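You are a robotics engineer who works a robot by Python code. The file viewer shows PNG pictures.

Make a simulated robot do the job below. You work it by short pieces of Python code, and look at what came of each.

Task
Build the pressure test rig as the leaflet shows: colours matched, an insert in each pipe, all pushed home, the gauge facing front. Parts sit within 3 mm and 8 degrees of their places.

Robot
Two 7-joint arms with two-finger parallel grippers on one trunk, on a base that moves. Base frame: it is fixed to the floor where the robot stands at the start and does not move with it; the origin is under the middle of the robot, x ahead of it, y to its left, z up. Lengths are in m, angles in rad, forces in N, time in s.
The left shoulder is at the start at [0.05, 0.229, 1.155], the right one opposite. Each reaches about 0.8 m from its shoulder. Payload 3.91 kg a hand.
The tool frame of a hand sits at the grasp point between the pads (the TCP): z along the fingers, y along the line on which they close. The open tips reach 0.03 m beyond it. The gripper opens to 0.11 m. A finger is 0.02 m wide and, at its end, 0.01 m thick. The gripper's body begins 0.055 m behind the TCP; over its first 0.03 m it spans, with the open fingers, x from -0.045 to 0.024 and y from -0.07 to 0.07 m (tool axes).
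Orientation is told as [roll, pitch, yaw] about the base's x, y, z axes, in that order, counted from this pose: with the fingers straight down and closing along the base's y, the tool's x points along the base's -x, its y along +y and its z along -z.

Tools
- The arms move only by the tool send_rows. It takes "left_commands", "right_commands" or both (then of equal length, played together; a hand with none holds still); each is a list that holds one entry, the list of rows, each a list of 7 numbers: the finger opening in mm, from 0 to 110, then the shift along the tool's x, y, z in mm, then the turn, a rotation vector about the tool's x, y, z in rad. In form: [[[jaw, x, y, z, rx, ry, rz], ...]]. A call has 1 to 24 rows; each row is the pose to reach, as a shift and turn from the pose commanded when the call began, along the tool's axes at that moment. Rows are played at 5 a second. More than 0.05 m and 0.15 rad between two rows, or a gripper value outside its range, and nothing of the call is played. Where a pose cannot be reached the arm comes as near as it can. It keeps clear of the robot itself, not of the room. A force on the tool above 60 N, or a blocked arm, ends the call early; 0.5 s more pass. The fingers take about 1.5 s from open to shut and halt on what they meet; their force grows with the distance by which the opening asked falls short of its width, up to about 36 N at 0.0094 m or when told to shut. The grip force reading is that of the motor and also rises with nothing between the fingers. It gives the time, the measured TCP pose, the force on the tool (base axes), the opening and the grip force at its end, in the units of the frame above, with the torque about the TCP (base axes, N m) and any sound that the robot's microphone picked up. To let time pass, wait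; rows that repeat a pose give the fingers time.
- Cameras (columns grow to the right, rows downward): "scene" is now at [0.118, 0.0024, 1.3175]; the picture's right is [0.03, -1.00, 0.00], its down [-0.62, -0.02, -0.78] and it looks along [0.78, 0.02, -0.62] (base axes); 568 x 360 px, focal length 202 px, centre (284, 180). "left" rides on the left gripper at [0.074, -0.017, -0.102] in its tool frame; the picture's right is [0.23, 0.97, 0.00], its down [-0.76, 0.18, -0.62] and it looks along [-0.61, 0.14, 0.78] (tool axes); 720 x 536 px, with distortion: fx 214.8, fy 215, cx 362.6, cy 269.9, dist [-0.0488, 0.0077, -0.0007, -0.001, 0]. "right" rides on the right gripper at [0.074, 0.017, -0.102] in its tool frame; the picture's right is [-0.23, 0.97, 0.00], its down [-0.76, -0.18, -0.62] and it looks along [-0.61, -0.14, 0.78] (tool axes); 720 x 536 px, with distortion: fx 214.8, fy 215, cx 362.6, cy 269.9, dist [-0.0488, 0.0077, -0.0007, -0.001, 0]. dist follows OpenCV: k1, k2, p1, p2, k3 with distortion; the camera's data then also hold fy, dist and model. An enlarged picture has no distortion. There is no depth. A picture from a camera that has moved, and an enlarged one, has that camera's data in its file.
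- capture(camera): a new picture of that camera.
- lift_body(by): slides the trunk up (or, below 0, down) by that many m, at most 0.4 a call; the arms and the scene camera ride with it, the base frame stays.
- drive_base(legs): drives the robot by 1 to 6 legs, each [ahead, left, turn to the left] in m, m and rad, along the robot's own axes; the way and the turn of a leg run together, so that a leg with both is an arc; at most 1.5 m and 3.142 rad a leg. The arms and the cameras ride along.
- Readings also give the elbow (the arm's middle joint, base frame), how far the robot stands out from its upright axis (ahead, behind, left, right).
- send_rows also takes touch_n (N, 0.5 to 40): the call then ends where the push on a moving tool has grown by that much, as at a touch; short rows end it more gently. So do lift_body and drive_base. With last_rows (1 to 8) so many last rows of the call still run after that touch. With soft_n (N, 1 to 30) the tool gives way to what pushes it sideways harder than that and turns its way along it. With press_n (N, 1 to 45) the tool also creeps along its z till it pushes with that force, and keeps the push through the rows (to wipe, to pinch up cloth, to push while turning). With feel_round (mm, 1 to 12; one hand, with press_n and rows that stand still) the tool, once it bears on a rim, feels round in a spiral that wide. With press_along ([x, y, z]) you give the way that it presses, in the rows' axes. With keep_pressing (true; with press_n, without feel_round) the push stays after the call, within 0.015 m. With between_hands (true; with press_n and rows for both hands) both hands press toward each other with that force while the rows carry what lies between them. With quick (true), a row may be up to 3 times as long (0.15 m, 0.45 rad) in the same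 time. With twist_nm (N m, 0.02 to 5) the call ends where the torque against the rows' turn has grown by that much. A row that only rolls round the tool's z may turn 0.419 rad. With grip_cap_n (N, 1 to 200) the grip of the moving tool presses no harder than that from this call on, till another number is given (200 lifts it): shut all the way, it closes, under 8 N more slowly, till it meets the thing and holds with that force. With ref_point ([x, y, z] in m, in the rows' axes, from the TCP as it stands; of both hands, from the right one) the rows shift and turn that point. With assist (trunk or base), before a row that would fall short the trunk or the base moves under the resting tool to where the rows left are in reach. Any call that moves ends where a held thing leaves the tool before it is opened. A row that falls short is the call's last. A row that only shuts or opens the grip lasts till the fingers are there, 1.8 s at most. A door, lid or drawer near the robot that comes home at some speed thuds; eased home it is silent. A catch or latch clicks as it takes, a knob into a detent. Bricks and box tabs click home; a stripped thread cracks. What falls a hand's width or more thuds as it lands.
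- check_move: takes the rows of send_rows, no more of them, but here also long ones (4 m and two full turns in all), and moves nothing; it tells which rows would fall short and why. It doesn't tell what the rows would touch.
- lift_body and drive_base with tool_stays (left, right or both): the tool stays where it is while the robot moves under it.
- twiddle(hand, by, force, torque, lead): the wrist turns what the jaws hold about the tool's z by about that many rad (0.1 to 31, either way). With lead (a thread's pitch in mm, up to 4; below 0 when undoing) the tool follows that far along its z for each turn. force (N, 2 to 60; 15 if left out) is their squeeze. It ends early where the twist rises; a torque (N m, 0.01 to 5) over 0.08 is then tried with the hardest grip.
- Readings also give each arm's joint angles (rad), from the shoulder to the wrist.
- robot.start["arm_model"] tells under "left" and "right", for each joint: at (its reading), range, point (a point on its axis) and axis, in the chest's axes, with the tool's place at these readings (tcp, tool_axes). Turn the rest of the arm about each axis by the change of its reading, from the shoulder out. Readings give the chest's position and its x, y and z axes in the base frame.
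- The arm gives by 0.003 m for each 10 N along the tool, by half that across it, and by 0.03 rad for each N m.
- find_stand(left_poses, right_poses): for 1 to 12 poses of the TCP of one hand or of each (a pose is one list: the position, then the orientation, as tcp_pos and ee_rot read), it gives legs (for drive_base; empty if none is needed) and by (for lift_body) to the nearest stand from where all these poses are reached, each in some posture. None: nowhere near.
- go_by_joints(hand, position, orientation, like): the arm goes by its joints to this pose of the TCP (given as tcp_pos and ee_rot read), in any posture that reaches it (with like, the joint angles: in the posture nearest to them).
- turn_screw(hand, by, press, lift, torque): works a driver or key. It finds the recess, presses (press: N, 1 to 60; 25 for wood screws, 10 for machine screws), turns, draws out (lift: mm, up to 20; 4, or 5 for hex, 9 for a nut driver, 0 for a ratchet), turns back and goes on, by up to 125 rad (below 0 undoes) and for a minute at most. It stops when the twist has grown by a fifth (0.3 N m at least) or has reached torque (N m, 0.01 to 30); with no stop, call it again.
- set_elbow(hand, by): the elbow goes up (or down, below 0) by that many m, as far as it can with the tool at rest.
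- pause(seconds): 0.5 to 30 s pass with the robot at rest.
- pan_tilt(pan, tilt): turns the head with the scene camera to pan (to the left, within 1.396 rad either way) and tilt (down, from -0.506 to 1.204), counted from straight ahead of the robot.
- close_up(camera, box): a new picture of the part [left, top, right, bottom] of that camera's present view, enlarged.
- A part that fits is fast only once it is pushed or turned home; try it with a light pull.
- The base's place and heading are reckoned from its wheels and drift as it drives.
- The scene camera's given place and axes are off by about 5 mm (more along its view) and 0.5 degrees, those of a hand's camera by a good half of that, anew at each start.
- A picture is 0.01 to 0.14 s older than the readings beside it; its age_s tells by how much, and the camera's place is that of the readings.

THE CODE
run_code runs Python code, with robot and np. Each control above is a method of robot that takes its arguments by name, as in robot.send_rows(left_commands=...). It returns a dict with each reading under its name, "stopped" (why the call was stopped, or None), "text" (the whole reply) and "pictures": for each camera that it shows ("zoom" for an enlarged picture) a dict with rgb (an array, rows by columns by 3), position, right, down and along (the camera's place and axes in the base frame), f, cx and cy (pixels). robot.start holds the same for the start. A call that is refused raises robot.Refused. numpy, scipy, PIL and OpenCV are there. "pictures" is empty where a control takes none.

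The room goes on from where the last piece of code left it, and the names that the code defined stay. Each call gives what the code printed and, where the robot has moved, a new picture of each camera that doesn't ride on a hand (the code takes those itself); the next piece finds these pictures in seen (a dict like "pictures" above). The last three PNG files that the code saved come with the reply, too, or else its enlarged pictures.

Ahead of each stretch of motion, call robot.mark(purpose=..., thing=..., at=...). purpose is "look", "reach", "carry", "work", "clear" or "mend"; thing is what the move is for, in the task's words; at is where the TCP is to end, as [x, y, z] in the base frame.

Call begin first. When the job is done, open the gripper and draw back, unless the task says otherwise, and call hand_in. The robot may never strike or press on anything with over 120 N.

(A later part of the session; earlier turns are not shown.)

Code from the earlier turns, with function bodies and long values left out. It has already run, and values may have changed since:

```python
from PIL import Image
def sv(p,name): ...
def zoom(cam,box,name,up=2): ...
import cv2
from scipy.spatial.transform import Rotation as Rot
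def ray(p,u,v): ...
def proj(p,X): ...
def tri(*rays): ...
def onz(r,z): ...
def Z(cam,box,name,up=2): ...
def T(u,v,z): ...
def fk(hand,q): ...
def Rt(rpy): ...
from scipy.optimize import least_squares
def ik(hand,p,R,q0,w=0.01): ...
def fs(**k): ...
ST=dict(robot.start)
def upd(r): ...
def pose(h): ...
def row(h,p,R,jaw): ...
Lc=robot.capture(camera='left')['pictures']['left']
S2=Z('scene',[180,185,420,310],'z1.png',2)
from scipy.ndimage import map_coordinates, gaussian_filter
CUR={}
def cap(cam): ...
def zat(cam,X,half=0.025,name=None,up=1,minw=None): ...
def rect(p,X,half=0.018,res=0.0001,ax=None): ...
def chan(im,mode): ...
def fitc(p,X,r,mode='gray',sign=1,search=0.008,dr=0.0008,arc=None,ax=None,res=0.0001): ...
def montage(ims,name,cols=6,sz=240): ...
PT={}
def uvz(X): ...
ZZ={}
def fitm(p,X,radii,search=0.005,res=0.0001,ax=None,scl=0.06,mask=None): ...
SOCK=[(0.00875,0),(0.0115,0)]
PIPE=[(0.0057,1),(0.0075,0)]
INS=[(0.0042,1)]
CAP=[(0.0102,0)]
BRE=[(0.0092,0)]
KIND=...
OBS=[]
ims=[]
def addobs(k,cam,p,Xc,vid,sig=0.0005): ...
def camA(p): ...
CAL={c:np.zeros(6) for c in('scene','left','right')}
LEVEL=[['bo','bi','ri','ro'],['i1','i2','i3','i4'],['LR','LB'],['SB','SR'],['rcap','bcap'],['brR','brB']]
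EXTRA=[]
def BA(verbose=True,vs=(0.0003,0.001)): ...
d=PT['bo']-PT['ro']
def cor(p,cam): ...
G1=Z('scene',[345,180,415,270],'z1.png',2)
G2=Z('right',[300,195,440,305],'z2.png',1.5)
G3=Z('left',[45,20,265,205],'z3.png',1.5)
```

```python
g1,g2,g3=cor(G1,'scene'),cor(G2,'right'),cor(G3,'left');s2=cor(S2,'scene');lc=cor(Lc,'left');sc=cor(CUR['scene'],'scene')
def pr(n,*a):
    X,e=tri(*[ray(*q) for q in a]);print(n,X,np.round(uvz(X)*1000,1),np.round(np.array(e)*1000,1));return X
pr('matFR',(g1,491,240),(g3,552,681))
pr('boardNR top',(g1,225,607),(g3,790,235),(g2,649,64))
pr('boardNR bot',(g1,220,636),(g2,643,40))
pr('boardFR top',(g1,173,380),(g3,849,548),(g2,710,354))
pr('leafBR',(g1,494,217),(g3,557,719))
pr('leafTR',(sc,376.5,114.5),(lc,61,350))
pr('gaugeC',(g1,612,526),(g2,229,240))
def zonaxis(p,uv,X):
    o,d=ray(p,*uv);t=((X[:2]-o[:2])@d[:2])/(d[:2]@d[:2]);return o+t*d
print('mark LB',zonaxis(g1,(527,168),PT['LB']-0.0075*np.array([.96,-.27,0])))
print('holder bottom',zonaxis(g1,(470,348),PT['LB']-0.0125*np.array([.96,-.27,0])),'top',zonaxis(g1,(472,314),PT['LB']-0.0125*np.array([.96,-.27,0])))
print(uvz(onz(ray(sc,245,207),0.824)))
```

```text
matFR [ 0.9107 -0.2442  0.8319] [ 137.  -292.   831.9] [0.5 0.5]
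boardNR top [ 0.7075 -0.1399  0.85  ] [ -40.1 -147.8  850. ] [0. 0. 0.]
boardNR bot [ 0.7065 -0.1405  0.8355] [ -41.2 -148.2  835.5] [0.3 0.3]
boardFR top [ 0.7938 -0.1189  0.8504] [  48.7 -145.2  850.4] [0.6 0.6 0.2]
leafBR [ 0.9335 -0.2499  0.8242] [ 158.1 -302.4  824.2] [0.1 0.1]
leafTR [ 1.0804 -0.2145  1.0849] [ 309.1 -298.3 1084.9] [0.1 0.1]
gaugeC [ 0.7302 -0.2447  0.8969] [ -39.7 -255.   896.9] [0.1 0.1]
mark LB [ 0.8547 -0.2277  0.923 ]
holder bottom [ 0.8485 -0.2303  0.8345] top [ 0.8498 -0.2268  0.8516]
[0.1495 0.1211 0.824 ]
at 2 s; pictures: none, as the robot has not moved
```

```python
d=PT['bo']-PT['ro'];th=float(np.arctan2(-d[0],d[1]))
U=np.array([np.cos(th),np.sin(th),0]); V=np.array([-np.sin(th),np.cos(th),0]); C=(PT['bi']+PT['ri'])/2*[1,1,0]
EZ=np.array([0,0,1.])
def Ry(a=0): return Rt([0,0,th+a])
for k in PT: print(k,np.round(uvz(PT[k])*1000,1))
def pose(h):
    return np.array(ST[h+'_tcp_pos'],float),Rt(ST[h+'_ee_rot'])
def smooth(P,rad):
    P=[np.array(p,float) for p in P];out=[P[0]]
    for i in range(1,len(P)-1):
        a,b=P[i-1]-P[i],P[i+1]-P[i];la,lb=np.linalg.norm(a),np.linalg.norm(b)
        ra=min(rad,la*(0.5 if i>1 else 0.8));rb=min(rad,lb*(0.5 if i<len(P)-2 else 0.8))
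        p0,p2=P[i]+a/la*ra,P[i]+b/lb*rb
        for t in np.linspace(0,1,15): out.append((1-t)**2*p0+2*t*(1-t)*P[i]+t*t*p2)
    out.append(P[-1]);return np.array(out)
def plan(h,wps,R=None,jaw=None,n=None,step=0.035,rad=0.04,jw=(0,0.7),rw=(0,0.9),j0=None):
    p0,R0_=pose(h);R=R0_ if R is None else R
    P=smooth([p0]+list(wps),rad);s=np.r_[0,np.cumsum(np.linalg.norm(np.diff(P,axis=0),axis=1)+1e-12)]
    rv=Rot.from_matrix(R@R0_.T).as_rotvec()
    if n is None: n=int(min(24,max(2,np.ceil(s[-1]/step*1.35+1),np.ceil(np.linalg.norm(rv)/0.125*1.35/(rw[1]-rw[0])))))
    t=np.linspace(0,1,201);vel=np.minimum(1,np.minimum(t/0.22+0.12,(1-t)/0.33+0.05));F=np.r_[0,np.cumsum((vel[1:]+vel[:-1])/2)];F/=F[-1]
    f=np.interp(np.arange(1,n+1)/n,t,F)
    j0=JAW[h] if j0 is None else j0;jaw=j0 if jaw is None else jaw
    out=[]
    for x in f:
        p=np.array([np.interp(x*s[-1],s,P[:,i]) for i in range(3)])
        kr=np.clip((x-rw[0])/(rw[1]-rw[0]),0,1);kj=np.clip((x-jw[0])/(jw[1]-jw[0]),0,1)
        out.append((p,Rot.from_rotvec(rv*kr).as_matrix()@R0_,j0+(jaw-j0)*kj))
    return out
JAW={'left':110,'right':110}
def brief(r,hs):
    s=f"t={r['time_s']} stopped={r['stopped']}"
    for h in hs: s+=f"\n {h} uvz={np.round(uvz(np.array(r[h+'_tcp_pos']))*1000,1)} rot={np.array(r[h+'_ee_rot'])-[0,0,th]} F={np.round([np.dot(r[h+'_wrist_force'],a) for a in (U,V,EZ)],1)} T={r[h+'_wrist_torque']} w={r[h+'_width']} g={r[h+'_grasp_force']}"
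    known=('time_s','left_','right_','trunk travel','robot x','stands out','chest','head pan')
    ex=[l for l in r['text'].split('\n') if not l.startswith(known) or 'mean' in l]
    print(s,*ex,sep='\n ')
def cmds(**pl): return {h+'_commands':[[row(h,*x) for x in v]] for h,v in pl.items() if v is not None}
def send(left=None,right=None,**kw):
    global LAST
    r=upd(robot.send_rows(**cmds(left=left,right=right),**kw));LAST=r
    hs=[h for h,v in(('left',left),('right',right)) if v is not None]
    for h,v in(('left',left),('right',right)):
        if v is not None: JAW[h]=v[-1][2]
    brief(r,hs);return r
def chk(left=None,right=None): print(robot.check_move(**cmds(left=left,right=right))['text'])
def mark(p,t,at): robot.mark(purpose=p,thing=t,at=[float(x) for x in at])
# view of the rig from candidate resting places of the left hand
pl,Rl=pose('left');cp=Rl.T@(np.array(CUR['left']['position'])-pl);cA=Rl.T@camA(CUR['left'])
poly=np.array([(275,205),(285,210),(283,245),(255,290),(505,327),(450,245),(435,258),(460,322),(520,328),(555,388),(620,490),(620,536),(45,536),(50,490),(165,350),(145,320),(185,272),(200,270),(240,226)],'int32')
for u_,v_,z_,a_ in [(0,.33,1.1,0),(-.05,.33,1.08,0),(0.0,.33,1.06,-.3),(0.03,.32,1.08,-.3),(0.05,.32,1.08,-.4)]:
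    q=dict(CUR['left']);R_=Ry(a_);q['position']=T(u_,v_,z_)+R_@cp;q['right'],q['down'],q['along']=(R_@cA).T
    uv=proj(q,[T(0,v,z) for v,z in[(.105,.905),(.045,.905),(-.045,.905),(-.105,.905),(.105,.95),(.045,.99),(-.045,.99),(-.105,.95)]])
    print(u_,v_,z_,a_,[(int(a),int(b),int(cv2.pointPolygonTest(poly,(float(a),float(b)),False))) for a,b in uv])
```

```text
bo [ -0.  105.  904.9]
bi [  0.   45.  904.9]
ri [ -0.  -45.  904.9]
ro [  -0.  -105.   904.9]
LR [  85.8 -108.6  942.8]
SB [  85.2 -163.7  902.5]
SR [  84.7 -218.7  902.6]
LB [  84.2 -268.6  942.8]
i1 [-129.4 -106.4  865.4]
i2 [-129.9 -159.4  865.4]
i3 [-130.5 -212.3  865.4]
i4 [-131.1 -265.3  865.4]
rcap [ 90.4   5.6 868.8]
bcap [  9.4 236.6 868.8]
brT [ 90.7 181.7 906.7]
brR [ 83.4 137.3 884.6]
brB [ 98.1 226.1 884.6]
0 0.33 1.1 0 [(181, 132, -1), (129, 121, -1), (42, 100, -1), (-30, 81, -1), (153, 138, -1), (43, 127, -1), (-118, 85, -1), (-134, 64, -1)]
-0.05 0.33 1.08 0 [(181, 179, -1), (131, 169, -1), (52, 152, -1), (-10, 138, -1), (154, 191, -1), (56, 192, -1), (-75, 165, -1), (-90, 139, -1)]
0.0 0.33 1.06 -0.3 [(182, 198, -1), (140, 203, -1), (79, 208, -1), (39, 212, -1), (156, 214, -1), (70, 236, -1), (-11, 242, -1), (-8, 227, -1)]
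0.03 0.32 1.08 -0.3 [(187, 168, -1), (143, 173, -1), (82, 180, -1), (41, 184, -1), (160, 179, -1), (73, 197, -1), (-10, 204, -1), (-7, 195, -1)]
0.05 0.32 1.08 -0.4 [(185, 170, -1), (145, 180, -1), (90, 193, -1), (56, 201, -1), (158, 181, -1), (77, 205, -1), (7, 220, -1), (13, 214, -1)]
at 2 s; pictures: none, as the robot has not moved
```

```python
hov=PT['LB']+[0,0,0.055]
rp_=plan('right',[hov+[0,0,0.06]-0.02*U,hov],Ry(),36,n=12)
lp_=plan('left',[T(0.03,0.33,1.10)],Ry(-0.35),110,n=12)
chk(lp_,rp_)
mark('reach','long blue pipe',hov)
send(lp_,rp_); print(uvz(hov))
for c_ in('scene','left','right'): cap(c_)
sv(CUR['right'],'r.png');sv(CUR['left'],'l.png')
```

```text
every row is in reach
t=5.2 stopped=None
 left uvz=[  30.5  329.4 1100.3] rot=[-0.001   0.001  -0.3466] F=[0.6 0.6 0.6] T=[0.01, 0.0, -0.01] w=0.1101 g=0.2
 right uvz=[  84.  -268.6  997.1] rot=[-0.005  -0.003   0.0004] F=[-0.4  0.1 -0.8] T=[0.02, 0.03, -0.02] w=0.0359 g=0.1
 left joints allow a turn about the tool's z of: [0.0, -5.934]
 right joints allow a turn about the tool's z of: [5.411, -0.524]
[ 0.0842 -0.2686  0.9978]
at 5 s; pictures: scene, r.png, l.png
```

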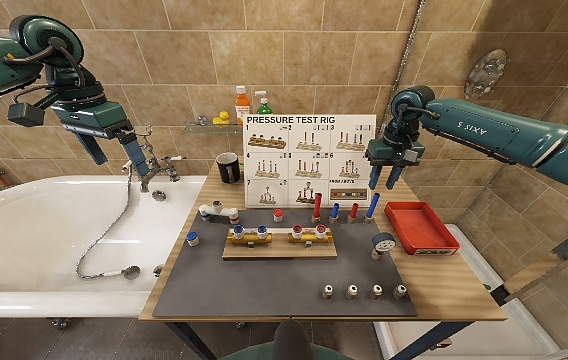

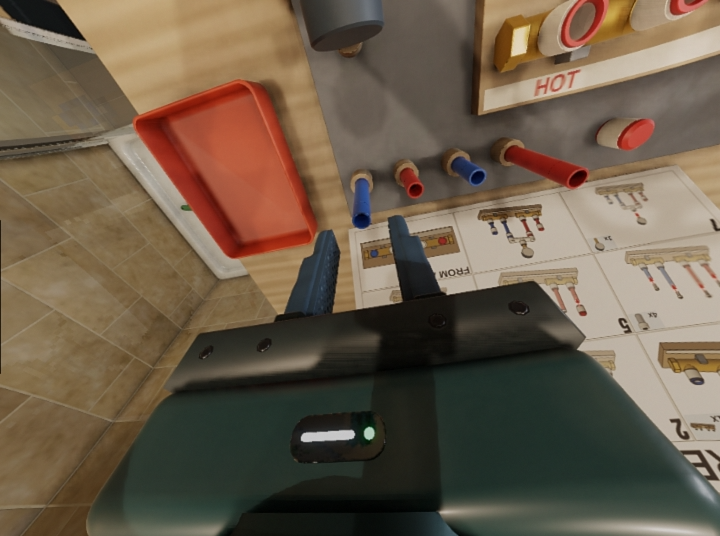

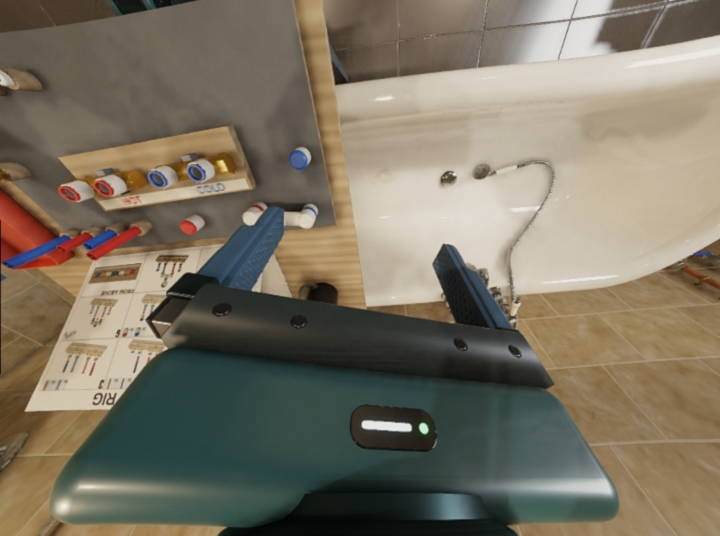

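```python
NV=[0]
def look(spec,name='m1.png',sig=0.0002,search=0.003,cols=6):
    NV[0]+=1;ims=[]
    for cam,ks in spec.items():
        cap(cam)
        for k in ks:
            p=zat(cam,PT[k]);pc=cor(p,cam)
            Xc,rr,sc_,vis=fitm(pc,PT[k],KIND[k],search=search,scl=0.03)
            uv=proj(pc,Xc)[0];o,d=ray(p,*uv);Xr=o+d*np.linalg.norm(Xc-pc['position'])
            addobs(k,cam,p,Xr,cam+str(NV[0]),sig)
            ims.append((f'{k} {cam[0]} '+' '.join(f'{x*1000:.2f}' for x in rr),vis))
            print(k,cam,'off',np.round([(Xc-PT[k])@U*1000,(Xc-PT[k])@V*1000],2),'r',np.round(rr*1000,2),round(sc_,4))
    montage(ims,name,cols=min(cols,len(ims)))
look({'right':['LB','SR','SB','LR','rcap'],'left':['bo','bi','ri','ro','bcap','rcap','brR','brB'],'scene':['SR','LB','bo','ro','i1']})
BA()
F1=Z('right',[305,190,425,280],'z1.png',1.5)
```

```text
LB right off [-1.53  0.43] r [5.95 7.24] 0.0289
SR right off [-1.6   0.62] r [5.93 7.39] 0.0298
SB right off [-1.59  0.56] r [5.97 7.31] 0.0299
LR right off [-1.79 -0.02] r [6.16 7.43] 0.0297
rcap right off [-1.86  0.26] r [9.99] 0.0278
bo left off [0.64 0.37] r [ 9.09 11.26] 0.03
bi left off [0.63 0.64] r [ 9.08 11.23] 0.0299
ri left off [0.65 1.06] r [ 9.08 11.2 ] 0.0291
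ro left off [0.65 1.45] r [ 9.07 11.24] 0.0293
bcap left off [0.6  0.04] r [9.99] 0.0288
rcap left off [0.48 0.79] r [10.02] 0.025
brR left off [0.4  0.16] r [8.97] 0.0189
brB left off [ 0.45 -0.02] r [8.97] 0.0201
SR scene off [-0.32  0.41] r [5.96 7.43] 0.0267
LB scene off [-0.62  0.4 ] r [6.14 7.43] 0.0252
bo scene off [-0.14  0.08] r [ 9.11 11.46] 0.0291
ro scene off [-0.19  0.12] r [ 9.17 11.52] 0.029
i1 scene off [-0.15  0.11] r [4.05] 0.03
scene [-1.7 -0.8 -0.2  2.3  8.7  0.3] [1.5 1.6 1.7 2.4 1.7 1.5]
left [-1.2 -0.5 -0.8  3.4 -1.2 -2.3] [1.2 1.3 1.8 2.5 1.3 1.6]
right [-0.8 -0.2  0.6  0.8  2.9  2. ] [1.2 1.4 1.8 2.  1.7 1.7]
LB [ 0.8611 -0.2307  0.9426] [  83.1 -269.4  942.6] [1.5 1.2 1.7] [0.1 0.1 0.1 0.  0.1]
LR [ 0.8248 -0.0749  0.9426] [  84.9 -109.4  942.6] [1.4 1.2 1.7] [0.1 0.  0.1 0.1]
SB [ 0.8371 -0.1285  0.9026] [  84.  -164.4  902.6] [1.5 1.2 1.7] [0.1 0.1 0.2 0.1]
SR [ 0.8496 -0.182   0.9026] [  83.5 -219.3  902.6] [1.5 1.2 1.7] [0.1 0.  0.  0.1]
bcap [0.6689 0.2423 0.8687] [  8.7 235.7 868.7] [1.4 1.2 1.8] [0.  0.1 0.1 0. ]
bi [0.7052 0.0541 0.9048] [ -0.7  44.2 904.8] [1.4 1.2 1.7] [0.1 0.  0.1 0. ]
bo [0.691  0.1123 0.9048] [ -0.7 104.2 904.8] [1.4 1.2 1.7] [0.1 0.  0.  0.1 0. ]
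brB [0.7576 0.253  0.8845] [ 97.4 225.1 884.5] [1.4 1.2 1.8] [0.  0.  0.1 0. ]
brR [0.7643 0.1633 0.8845] [ 82.6 136.3 884.5] [1.4 1.2 1.8] [0.1 0.1 0.  0. ]
brT [0.7609 0.2082 0.9065] [ 90.  180.8 906.5] [1.4 1.2 1.8] [0. 0. 0.]
i1 [ 0.6154 -0.1236  0.8652] [-130.2 -107.1  865.2] [1.5 1.3 1.8] [0. 0. 0.]
i2 [ 0.6274 -0.1753  0.8652] [-130.8 -160.1  865.2] [1.5 1.3 1.8] [0. 0.]
i3 [ 0.6394 -0.2269  0.8652] [-131.4 -213.   865.2] [1.5 1.3 1.8] [0. 0.]
i4 [ 0.6514 -0.2785  0.8652] [-132.  -266.1  865.2] [1.6 1.3 1.8] [0. 0.]
rcap [0.8022 0.0372 0.8686] [ 89.4   4.8 868.6] [1.4 1.2 1.8] [0.1 0.1 0.1 0.1]
ri [ 0.7265 -0.0334  0.9048] [ -0.8 -45.8 904.8] [1.4 1.2 1.7] [0.1 0.1 0. ]
ro [ 0.7407 -0.0917  0.9048] [  -0.9 -105.8  904.8] [1.4 1.2 1.7] [0.  0.  0.1 0.1 0.1]
rms 0.045544733294043065
at 5 s; pictures: m1.png, z1.png
```

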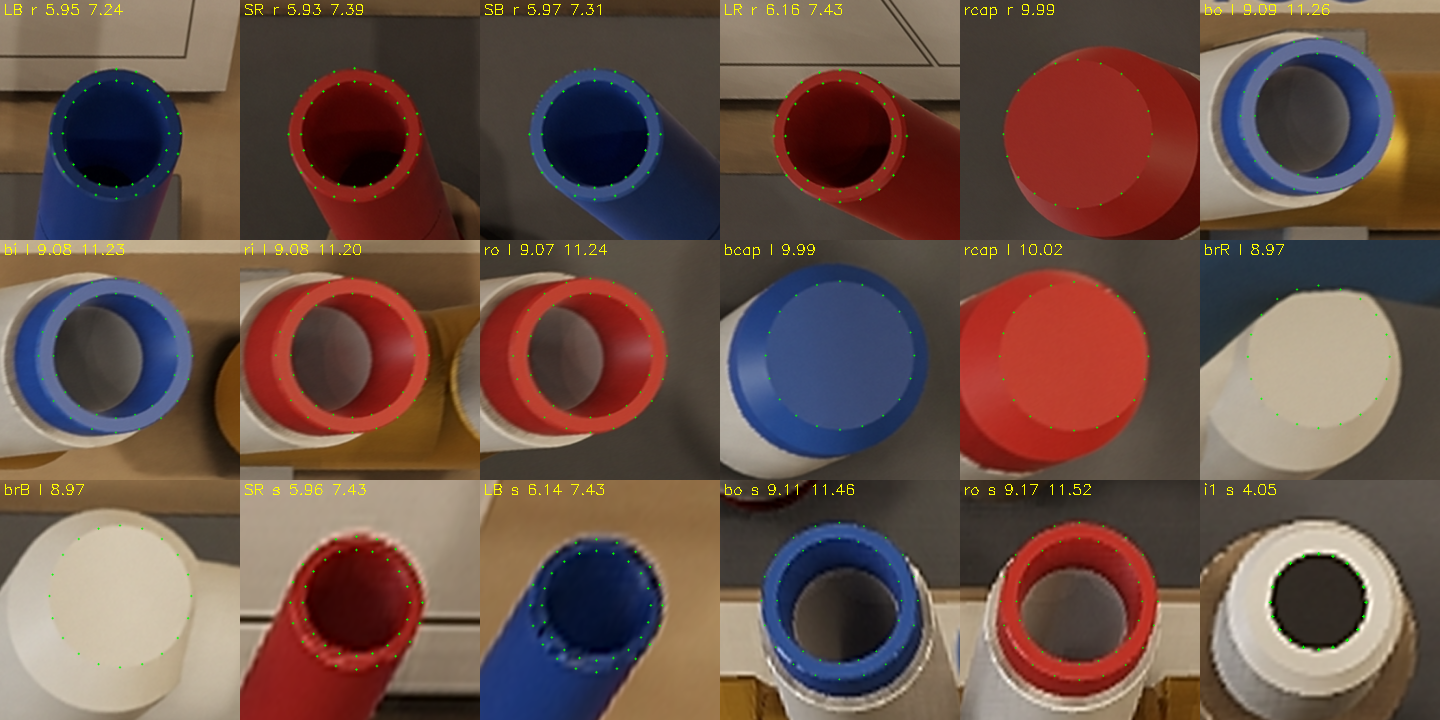

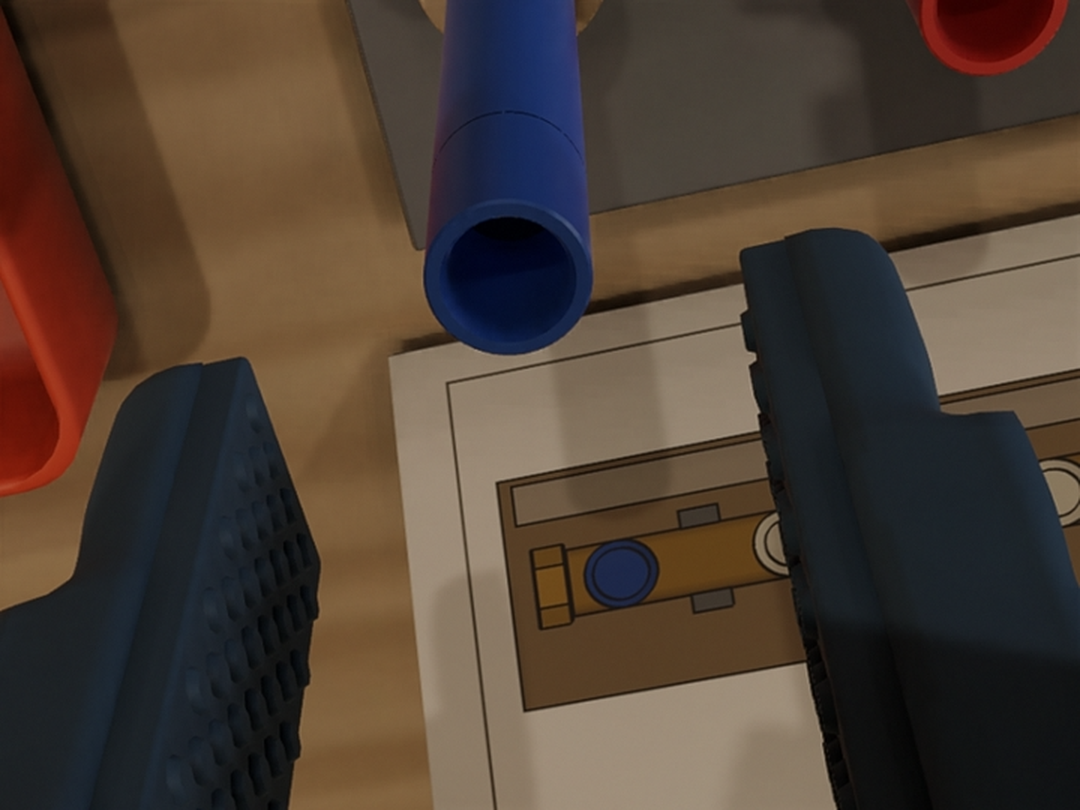

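```python
def totool(h,X):
    p,R=pose(h);return R.T@(np.array(X)-p)
def rayt(h,p,uv):
    o,d=ray(cor(p,h),*uv);P,R=pose(h);return R.T@(o-P),R.T@d
for uv in [(246,358),(320,565),(741,252)]:
    o,d=rayt('right',F1,uv);print(np.round(onz((o,d),0.03)*1000,2))
print(totool('right',PT['LB']))
f1=cor(F1,'right')
print(zonaxis(f1,(507,112),PT['LB']-0.0075*U))
```

```text
[ 11.16 -18.48  30.  ]
[ -8.3  -18.47  30.  ]
[11.09 19.68 30.  ]
[ 0.0011 -0.0005  0.0545]
[ 0.8538 -0.2308  0.9209]
at 5 s; pictures: none, as the robot has not moved
```

```python
def tipcon(h,p,uvs):
    P,R=pose(h);A=R.T@camA(p);o=R.T@(np.array(p['position'])-P)
    ds=[camA(p).T@ray(p,*uv)[1] for uv in uvs]
    def fn(D,CC):
        c=CC[h];oo=o+A@c[:3];X=[onz((oo,A@Rot.from_rotvec(c[3:]).apply(d)),0.03) for d in ds]
        return [(X[0][0]+X[1][0])/2/0.0005,(X[0][1]+X[2][1])/2/0.0002]
    return fn
EXTRA.append(tipcon('right',F1,[(246,358),(320,565),(741,252)]))
BA(['LB','bi','ri'])
g=PT['LB']+[0,0,-0.002]
mark('reach','long blue pipe',g)
pl_=plan('right',[g+[0,0,0.03],g],Ry(),30,n=5)
send(right=pl_)
print(uvz(g),totool('right',PT['LB']))
```

```text
scene [-1.1 -1.6  0.1  2.6  8.5 -0.2] [0.9 1.3 1.7 2.4 1.7 1.4]
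left [-1.7  0.2 -0.7  3.  -1.  -2.9] [0.6 1.  1.8 2.4 1.3 1.5]
right [-1.1  1.   0.8  0.7  3.   1.5] [0.3 0.6 1.8 2.  1.7 1.6]
LB [ 0.8622 -0.2309  0.9431] [  84.1 -269.9  943.1] [1.  0.4 1.6] [0.1 0.1 0.1 0.  0.1]
bi [0.7061 0.0537 0.9053] [  0.1  43.7 905.3] [1.  0.4 1.6] [0.1 0.  0.1 0. ]
ri [ 0.7274 -0.0337  0.9053] [  0.  -46.3 905.3] [1.  0.4 1.6] [0.1 0.1 0. ]
rms 0.046693805780847426
t=6.7 stopped=None
 right uvz=[  85.3 -269.8  940.8] rot=[0.006  0.006  0.0014] F=[-0.2  0.9  0.3] T=[0.01, 0.01, 0.01] w=0.0304 g=0.1
 right joints allow a turn about the tool's z of: [5.411, -0.524]
[ 0.0841 -0.2699  0.9411] [ 0.0012 -0.0001 -0.0023]
at 7 s; pictures: scene
```

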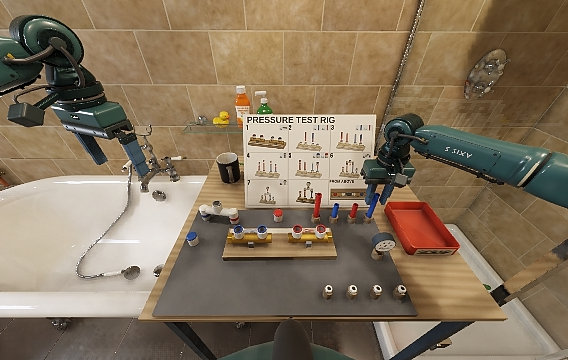

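```python
CMD={'right':(g+0.0002*U+[0,0,0.0007],Rt([0.005,0.003,th])),'left':(T(0.03,0.33,1.10),Ry(-0.35))}
def row(h,p,R,jaw):
    p0,R0_=CMD[h]
    return [float(jaw)]+[float(x) for x in R0_.T@(np.array(p)-p0)*1000]+[float(x) for x in Rot.from_matrix(R0_.T@R).as_rotvec()]
import inspect
def plan(h,wps,R=None,jaw=None,n=None,step=0.035,rad=0.04,jw=(0,0.7),rw=(0,0.9),j0=None):
    p0,R0_=CMD[h];R=R0_ if R is None else R
    P=smooth([p0]+list(wps),rad);s=np.r_[0,np.cumsum(np.linalg.norm(np.diff(P,axis=0),axis=1)+1e-12)]
    rv=Rot.from_matrix(R@R0_.T).as_rotvec()
    if n is None: n=int(min(24,max(2,np.ceil(s[-1]/step*1.35+1),np.ceil(np.linalg.norm(rv)/0.125*1.35/(rw[1]-rw[0])))))
    t=np.linspace(0,1,201);vel=np.minimum(1,np.minimum(t/0.22+0.12,(1-t)/0.33+0.05));F=np.r_[0,np.cumsum((vel[1:]+vel[:-1])/2)];F/=F[-1]
    f=np.interp(np.arange(1,n+1)/n,t,F)
    j0=JAW[h] if j0 is None else j0;jaw=j0 if jaw is None else jaw
    out=[]
    for x in f:
        p=np.array([np.interp(x*s[-1],s,P[:,i]) for i in range(3)])
        kr=np.clip((x-rw[0])/(rw[1]-rw[0]),0,1);kj=np.clip((x-jw[0])/(jw[1]-jw[0]),0,1)
        out.append((p,Rot.from_rotvec(rv*kr).as_matrix()@R0_,j0+(jaw-j0)*kj))
    return out
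def send(left=None,right=None,**kw):
    global LAST
    r=upd(robot.send_rows(**cmds(left=left,right=right),**kw));LAST=r
    hs=[h for h,v in(('left',left),('right',right)) if v is not None]
    for h,v in(('left',left),('right',right)):
        if v is not None:
            JAW[h]=v[-1][2]
            if r['stopped'] or 'press_n' in kw or 'soft_n' in kw or np.linalg.norm(pose(h)[0]-v[-1][0])>0.012: CMD[h]=(pose(h)[0],v[-1][1])
            else: CMD[h]=(np.array(v[-1][0]),v[-1][1])
    brief(r,hs)
    for h in hs:
        print('  meas-cmd',np.round((pose(h)[0]-CMD[h][0])@np.stack([U,V,EZ],1)*1000,1),np.round(Rot.from_matrix(pose(h)[1]@CMD[h][1].T).as_rotvec()@np.stack([U,V,EZ],1)*1000,1))
    return r
def grip(h,jaw,**kw): return send(**{h:[(CMD[h][0],CMD[h][1],jaw)]},**kw)
grip('right',0)
cap('right');cap('scene')
F2=Z('right',[290,170,450,330],'z1.png',1.5)
zat('scene',PT['LB']-[0,0,0.04],0.07,'z2.png',2);
```

```text
t=7.4 stopped=None
 right uvz=[  85.4 -269.8  940.8] rot=[0.004  0.006  0.0014] F=[-0.   0.7  0.3] T=[0.01, 0.04, -0.01] w=0.0141 g=36.3
 left_mean force: [-0.05, 0.15, 0.17]
 right_mean force: [0.27, 0.01, 0.31]
 right joints allow a turn about the tool's z of: [5.411, -0.524]
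  meas-cmd [ 1.1  0.1 -1. ] [-1.   3.   1.4]
at 7 s; pictures: scene, z1.png, z2.png
```

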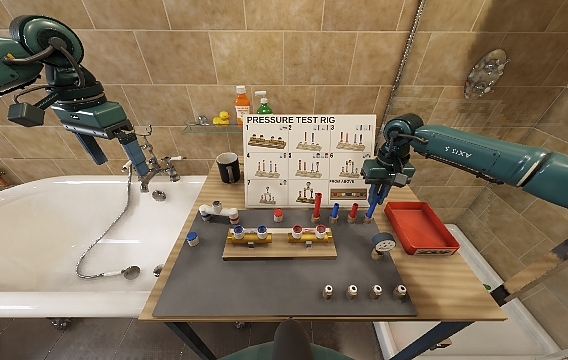

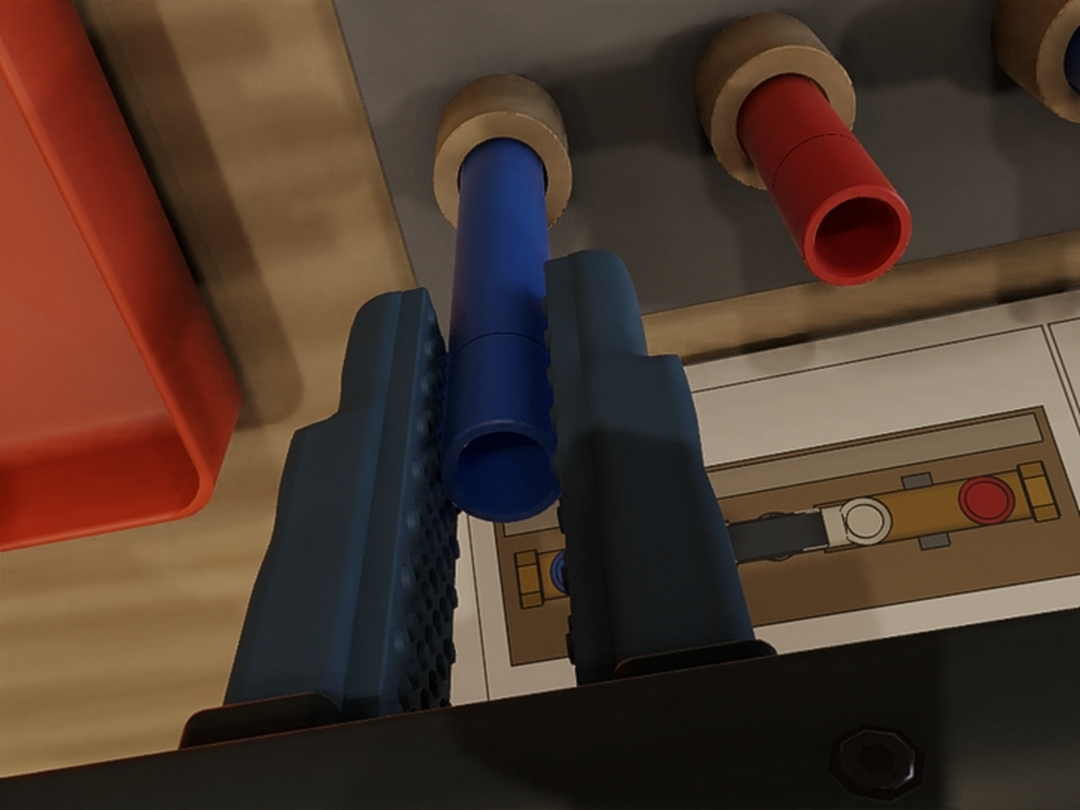

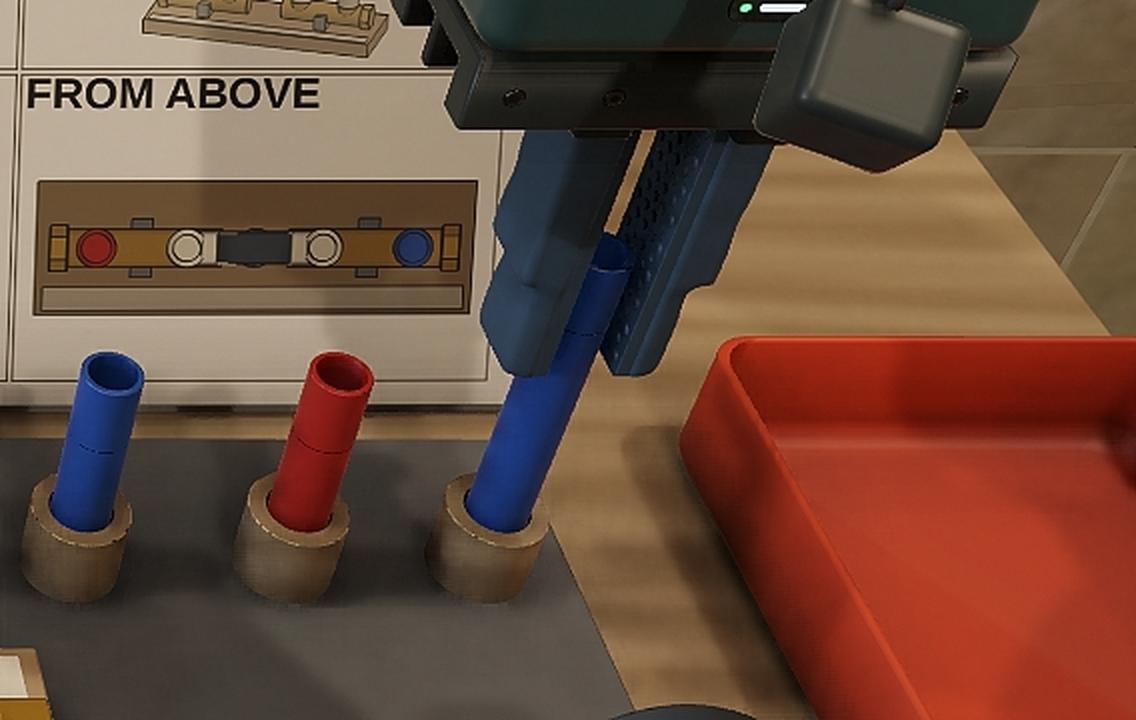

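```python
HELD={}
def hold(h,k,L):
    top=totool(h,PT[k]);bot=totool(h,PT[k]-[0,0,L]);top[1]=bot[1]=0
    HELD[h]=dict(k=k,top=top,bot=bot,L=L);print('held',np.round(top*1000,1),np.round(bot*1000,1))
def tcp_for(h,X,R=None,key='bot'):
    R=Ry() if R is None else R
    return np.array(X)-R@HELD[h][key]
hold('right','LB',0.110)
tg=tcp_for('right',PT['bi']+[0,0,0.007])
p0=CMD['right'][0]
pl_=plan('right',[p0+[0,0,0.085],T(0.04,-0.21,1.045),tg+[0,0,0.022],tg],Ry(),0,rad=0.05,n=18)
chk(right=pl_)
mark('carry','long blue pipe',tg)
send(right=pl_)
for c_ in('scene','left','right'): cap(c_)
A1=zat('right',PT['bi'],0.025,'z1.png',1.3);A2=zat('left',PT['bi'],0.025,'z2.png',1.3);A3=zat('scene',PT['bi'],0.03,'z3.png',1.5)
```

```text
held [ 1.3  0.  -2.3] [  0.6   0.  107.7]
every row is in reach
t=11.5 stopped=None
 right uvz=[   0.    44.3 1019.2] rot=[0.004  0.004  0.0014] F=[ 0.  -0.4 -0.6] T=[0.0, 0.01, 0.01] w=0.014 g=35.8
 right joints allow a turn about the tool's z of: [4.887, -1.047]
  meas-cmd [-0.7  0.6 -0.8] [4.  4.  1.4]
at 11 s; pictures: scene, z1.png, z2.png, z3.png
```

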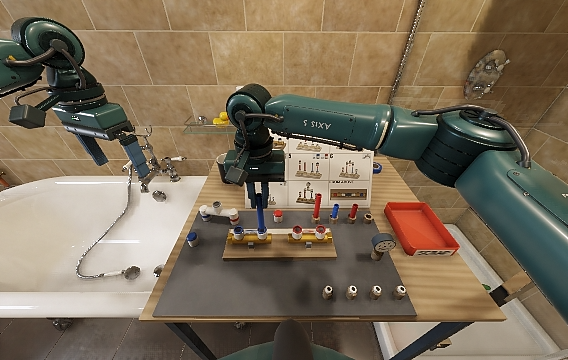

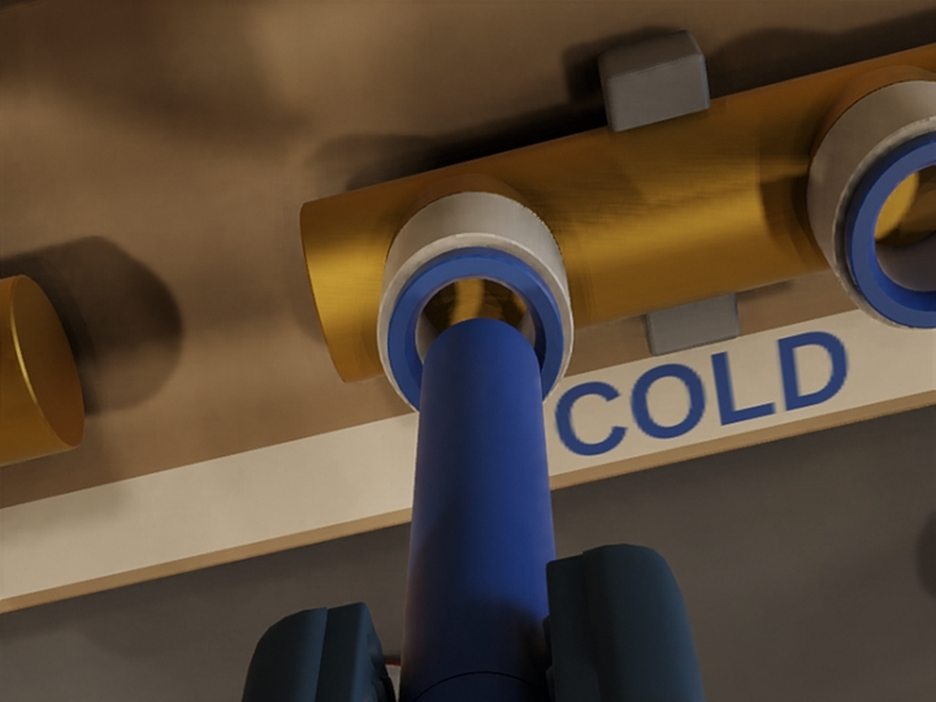

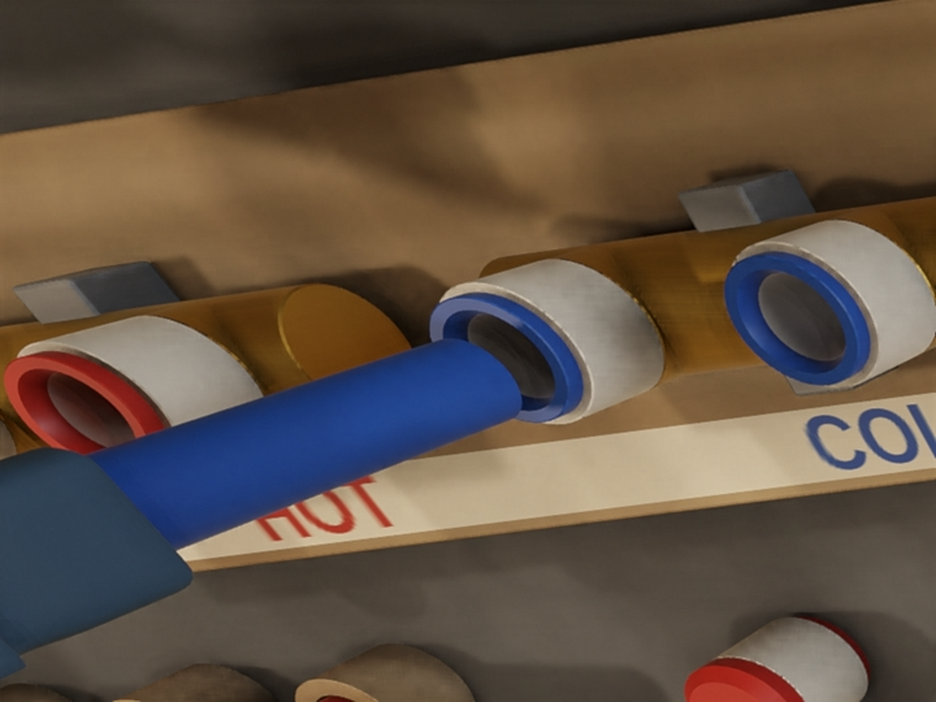

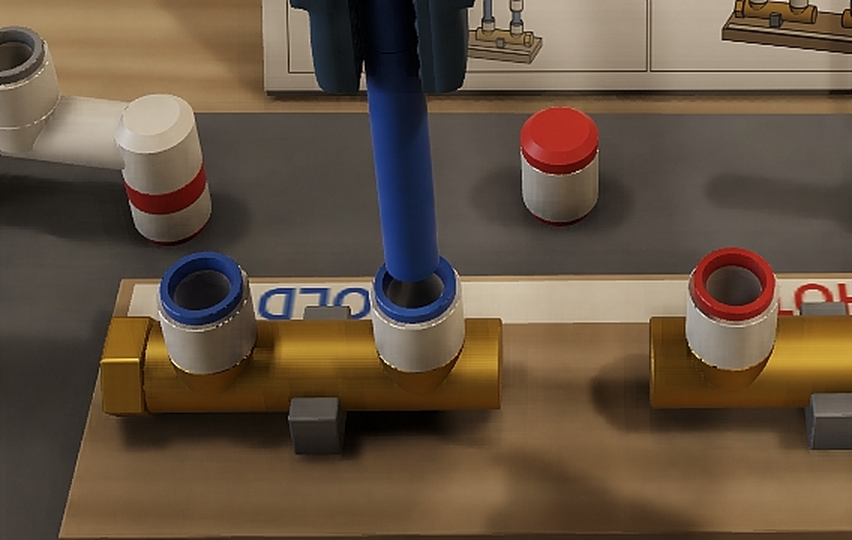

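```python
def circ(X,r,n=40,a0=0,a1=2*np.pi):
    t=np.linspace(a0,a1,n);return np.array(X)+r*(np.cos(t)[:,None]*U+np.sin(t)[:,None]*V)
def overlay(views,circles,name,ctr,half=0.03,sz=470):
    ims=[]
    for cam,p in views:
        pc=cor(p,cam);uv=proj(pc,ctr)[0];s=np.abs(proj(pc,circ(ctr,half))-uv).max()
        k=sz/(2*s);M=np.array([[k,0,sz/2-k*uv[0]],[0,k,sz/2-k*uv[1]]])
        im=cv2.warpAffine(np.asarray(p['rgb']).astype('uint8'),M,(sz,sz),flags=cv2.INTER_CUBIC)
        im=(255*(im/255.)**0.75).astype('uint8')
        for X,r,col in circles:
            for q in proj(pc,circ(X,r) if np.ndim(X)==1 else X): cv2.circle(im,(int(round(16*(k*(q[0]-uv[0])+sz/2))),int(round(16*(k*(q[1]-uv[1])+sz/2)))),16,col,-1,cv2.LINE_AA,4)
        ims.append(im)
    Image.fromarray(np.concatenate(ims,1)).save(name)
def heldpt(h,key='bot'):
    p,R=pose(h);return p+R@HELD[h][key]
def rel(X,Y): return np.round((np.array(X)-Y)@np.stack([U,V,EZ],1)*1000,2)
b=heldpt('right');print(rel(b,PT['bi']))
look({'right':['bo','ri','ro','bi'],'left':['bo','bi'],'scene':['bo','bi','ri','ro']})
overlay([('right',A1),('left',A2),('scene',A3)],[(PT['bi'],0.0115,(0,255,0)),(b,0.0075,(255,255,0))],'o.png',PT['bi']+[0,0,.003],0.02)
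```

```text
[-1.1   1.01  6.24]
bo right off [-0.14  0.83] r [ 9.14 11.29] 0.0296
ri right off [0.12 0.7 ] r [ 9.14 11.21] 0.0288
ro right off [0.17 0.77] r [ 9.14 11.28] 0.0296
bi right off [-0.16  0.66] r [ 9.16 11.44] 0.0211
bo left off [0.13 0.19] r [ 9.16 11.18] 0.0279
bi left off [0.11 0.26] r [ 9.12 11.26] 0.0219
bo scene off [0.   0.07] r [ 9.07 11.32] 0.0277
bi scene off [-0.31 -0.  ] r [ 8.89 11.44] 0.0207
ri scene off [0.05 0.01] r [ 9.11 11.39] 0.0284
ro scene off [-0.01  0.1 ] r [ 9.15 11.57] 0.028
at 11 s; pictures: m1.png, o.png
```

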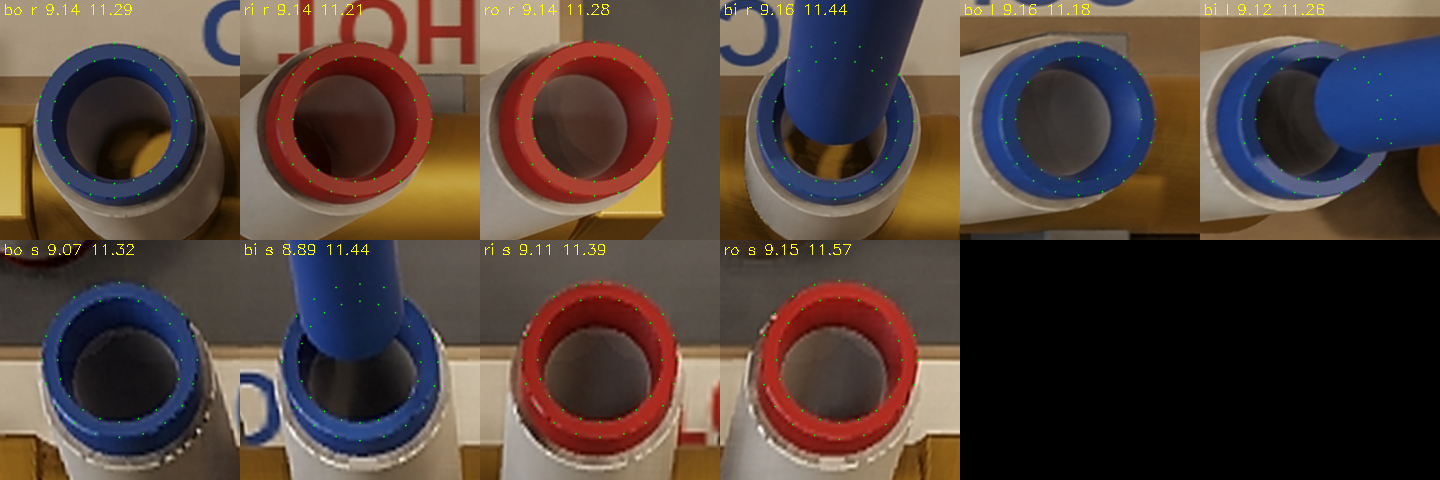

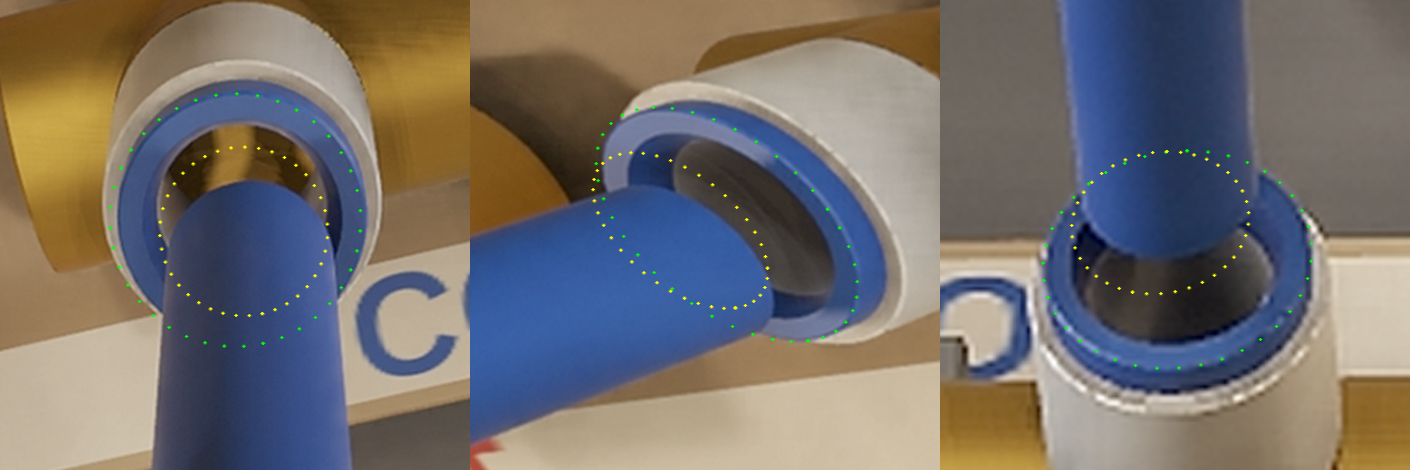

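```python
BA(['bi'])
def cyl_edges(pc,B,ax,r,s0,s1,end=True,n=24):
    """outline points and outward 3D normals of a cylinder with end centre B, axis ax (pointing into the body)"""
    ax=ax/np.linalg.norm(ax);c=np.array(pc['position'])-B;cp=c-ax*(c@ax);dist=np.linalg.norm(cp);e1=cp/dist;e2=np.cross(ax,e1)
    al=np.arccos(r/dist);P=[];N=[]
    for sg in(1,-1):
        nn=np.cos(al)*e1+sg*np.sin(al)*e2
        for s in np.linspace(s0,s1,n): P.append(B+ax*s+r*nn);N.append((nn,ax))
    if end:
        for a in np.linspace(-al*0.9,al*0.9,n):
            nn=np.cos(a)*e1+np.sin(a)*e2;P.append(B+r*nn);N.append((nn*0.3-ax,np.cross(ax,nn)))
    P=np.array(P);uv=proj(pc,P);tg=proj(pc,P+1e-4*np.array([t for _,t in N]))-uv;nr=np.stack([-tg[:,1],tg[:,0]],1);nr/=np.linalg.norm(nr,axis=1)[:,None]
    ou=proj(pc,P+1e-4*np.array([t for t,_ in N]))-uv;nr*=np.sign((nr*ou).sum(1))[:,None]
    return uv,nr,P
def fitcyl(views,B,ax,r,rng,mode,wins=(0.004,0.0015,0.0007),end=True,prior_ax=None,name='o.png',zsig=0.01):
    B0=np.array(B);x=np.r_[B,ax@U/ax[2],ax@V/ax[2]];sg=np.sign(ax[2]);x0=x.copy()
    AX=lambda x:sg*(EZ+x[3]*U+x[4]*V)
    pcs=[cor(p,c) for c,p in views];chs=[]
    for (c,p) in views:
        f=np.log(np.asarray(p['rgb']).astype(float)+25)
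        chs.append(np.stack([gaussian_filter(f[...,i],1.5) for i in range(3)],-1))
    for w in wins:
        data=[]
        for pc,ch,rg in zip(pcs,chs,rng):
            uv,nr,P=cyl_edges(pc,x[:3],AX(x),r,*rg,end)
            pxm=pc['f']/((P-pc['position'])@pc['along']);d=np.linspace(-1,1,81)[None]*w*pxm[:,None]
            xx=uv[:,:1]+nr[:,:1]*d;yy=uv[:,1:]+nr[:,1:]*d
            pr_=np.stack([map_coordinates(ch[...,i],[yy,xx],order=1,mode='nearest') for i in range(3)],-1)
            gr=np.gradient(pr_,axis=1)
            if mode=='blue': v=-(gr[...,2]-gr[...,0])
            elif mode=='red': v=-(gr[...,0]-gr[...,1])
            elif mode=='white': v=-gr.mean(-1)
            else: v=np.linalg.norm(gr,axis=-1)
            k=v.argmax(1);i=np.arange(len(k));st=v.max(1)/(d[:,1]-d[:,0]);ok=(k>0)&(k<80)&(st>0.012)
            data.append((np.stack([xx[i,k],yy[i,k]],1),ok,pxm))
        def f(x):
            o=[]
            for pc,(e,ok,pxm),rg in zip(pcs,data,rng):
                uv,nr,P=cyl_edges(pc,x[:3],AX(x),r,*rg,end);o.append((((e-uv)*nr).sum(1)/pxm)[ok]/0.00015)
            o.append([(x[2]-x0[2])/zsig]);o.append((x[:2]-x0[:2])/0.01);o.append((x[3:]-x0[3:])/(prior_ax or 0.1))
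            return np.concatenate(o)
        s=least_squares(f,x,loss='cauchy',f_scale=max(1,w/0.001),x_scale=[1e-3]*3+[1e-2]*2);x=s.x
    ims=[]
    for (c,p),pc,(e,ok,_),rg in zip(views,pcs,data,rng):
        uv,nr,P=cyl_edges(pc,x[:3],AX(x),r,*rg,end);ctr=(uv.max(0)+uv.min(0))/2;sz=470;k=sz/((uv.max(0)-uv.min(0)).max()*1.7)
        im=cv2.warpAffine(np.asarray(p['rgb']).astype('uint8'),np.array([[k,0,sz/2-k*ctr[0]],[0,k,sz/2-k*ctr[1]]]),(sz,sz),flags=cv2.INTER_CUBIC);im=(255*(im/255.)**0.75).astype('uint8')
        for q,o_ in zip(uv,ok): cv2.circle(im,tuple(int(round(16*t)) for t in k*(q-ctr)+sz/2),16,(255,255,0) if o_ else (255,0,255),-1,cv2.LINE_AA,4)
        ims.append(im)
    Image.fromarray(np.concatenate(ims,1)).save(name)
    print('cyl tilt(u,v)',np.round(x[3:]*1000,1),'medres mm',round(np.median(np.abs(s.fun))*0.15,3))
    return x[:3],AX(x)/np.linalg.norm(AX(x))
B,ax=fitcyl([('right',A1),('left',A2),('scene',A3)],b+0.003*U,EZ,0.0075,[(0.008,0.06),(0.008,0.05),(0.01,0.07)],'blue')
print(rel(B,PT['bi']),totool('right',B),pose('right')[1].T@ax)
Ft=zat('right',heldpt('right','top'),0.02,'z1.png',1.3)
Xc,rr,sc_,vis=fitm(cor(Ft,'right'),heldpt('right','top'),PIPE);print(totool('right',Xc),rr)
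```

```text
scene [-1.4 -1.5  0.1  2.7  8.6 -0.2] [0.9 1.3 1.6 2.3 1.5 1.2]
left [-1.5  0.1 -0.7  2.8 -1.  -3. ] [0.5 0.9 1.7 2.3 1.1 1.2]
right [-1.   1.   0.8  0.6  2.7  1.6] [0.3 0.6 1.7 2.  1.4 1.3]
bi [0.706  0.054  0.9051] [  0.   44.  905.1] [0.9 0.4 1.6] [0.1 0.  0.1 0.  0.1 0.  0.1]
rms 0.049083620549856474
cyl tilt(u,v) [ 5.1 -6.3] medres mm 0.103
[1.45 0.73 7.59] [-0.0019 -0.      0.1065] [-0.0011 -0.0023 -1.    ]
[-0.0018 -0.0002 -0.0023] [0.006  0.0072]
at 11 s; pictures: o.png, z1.png
```

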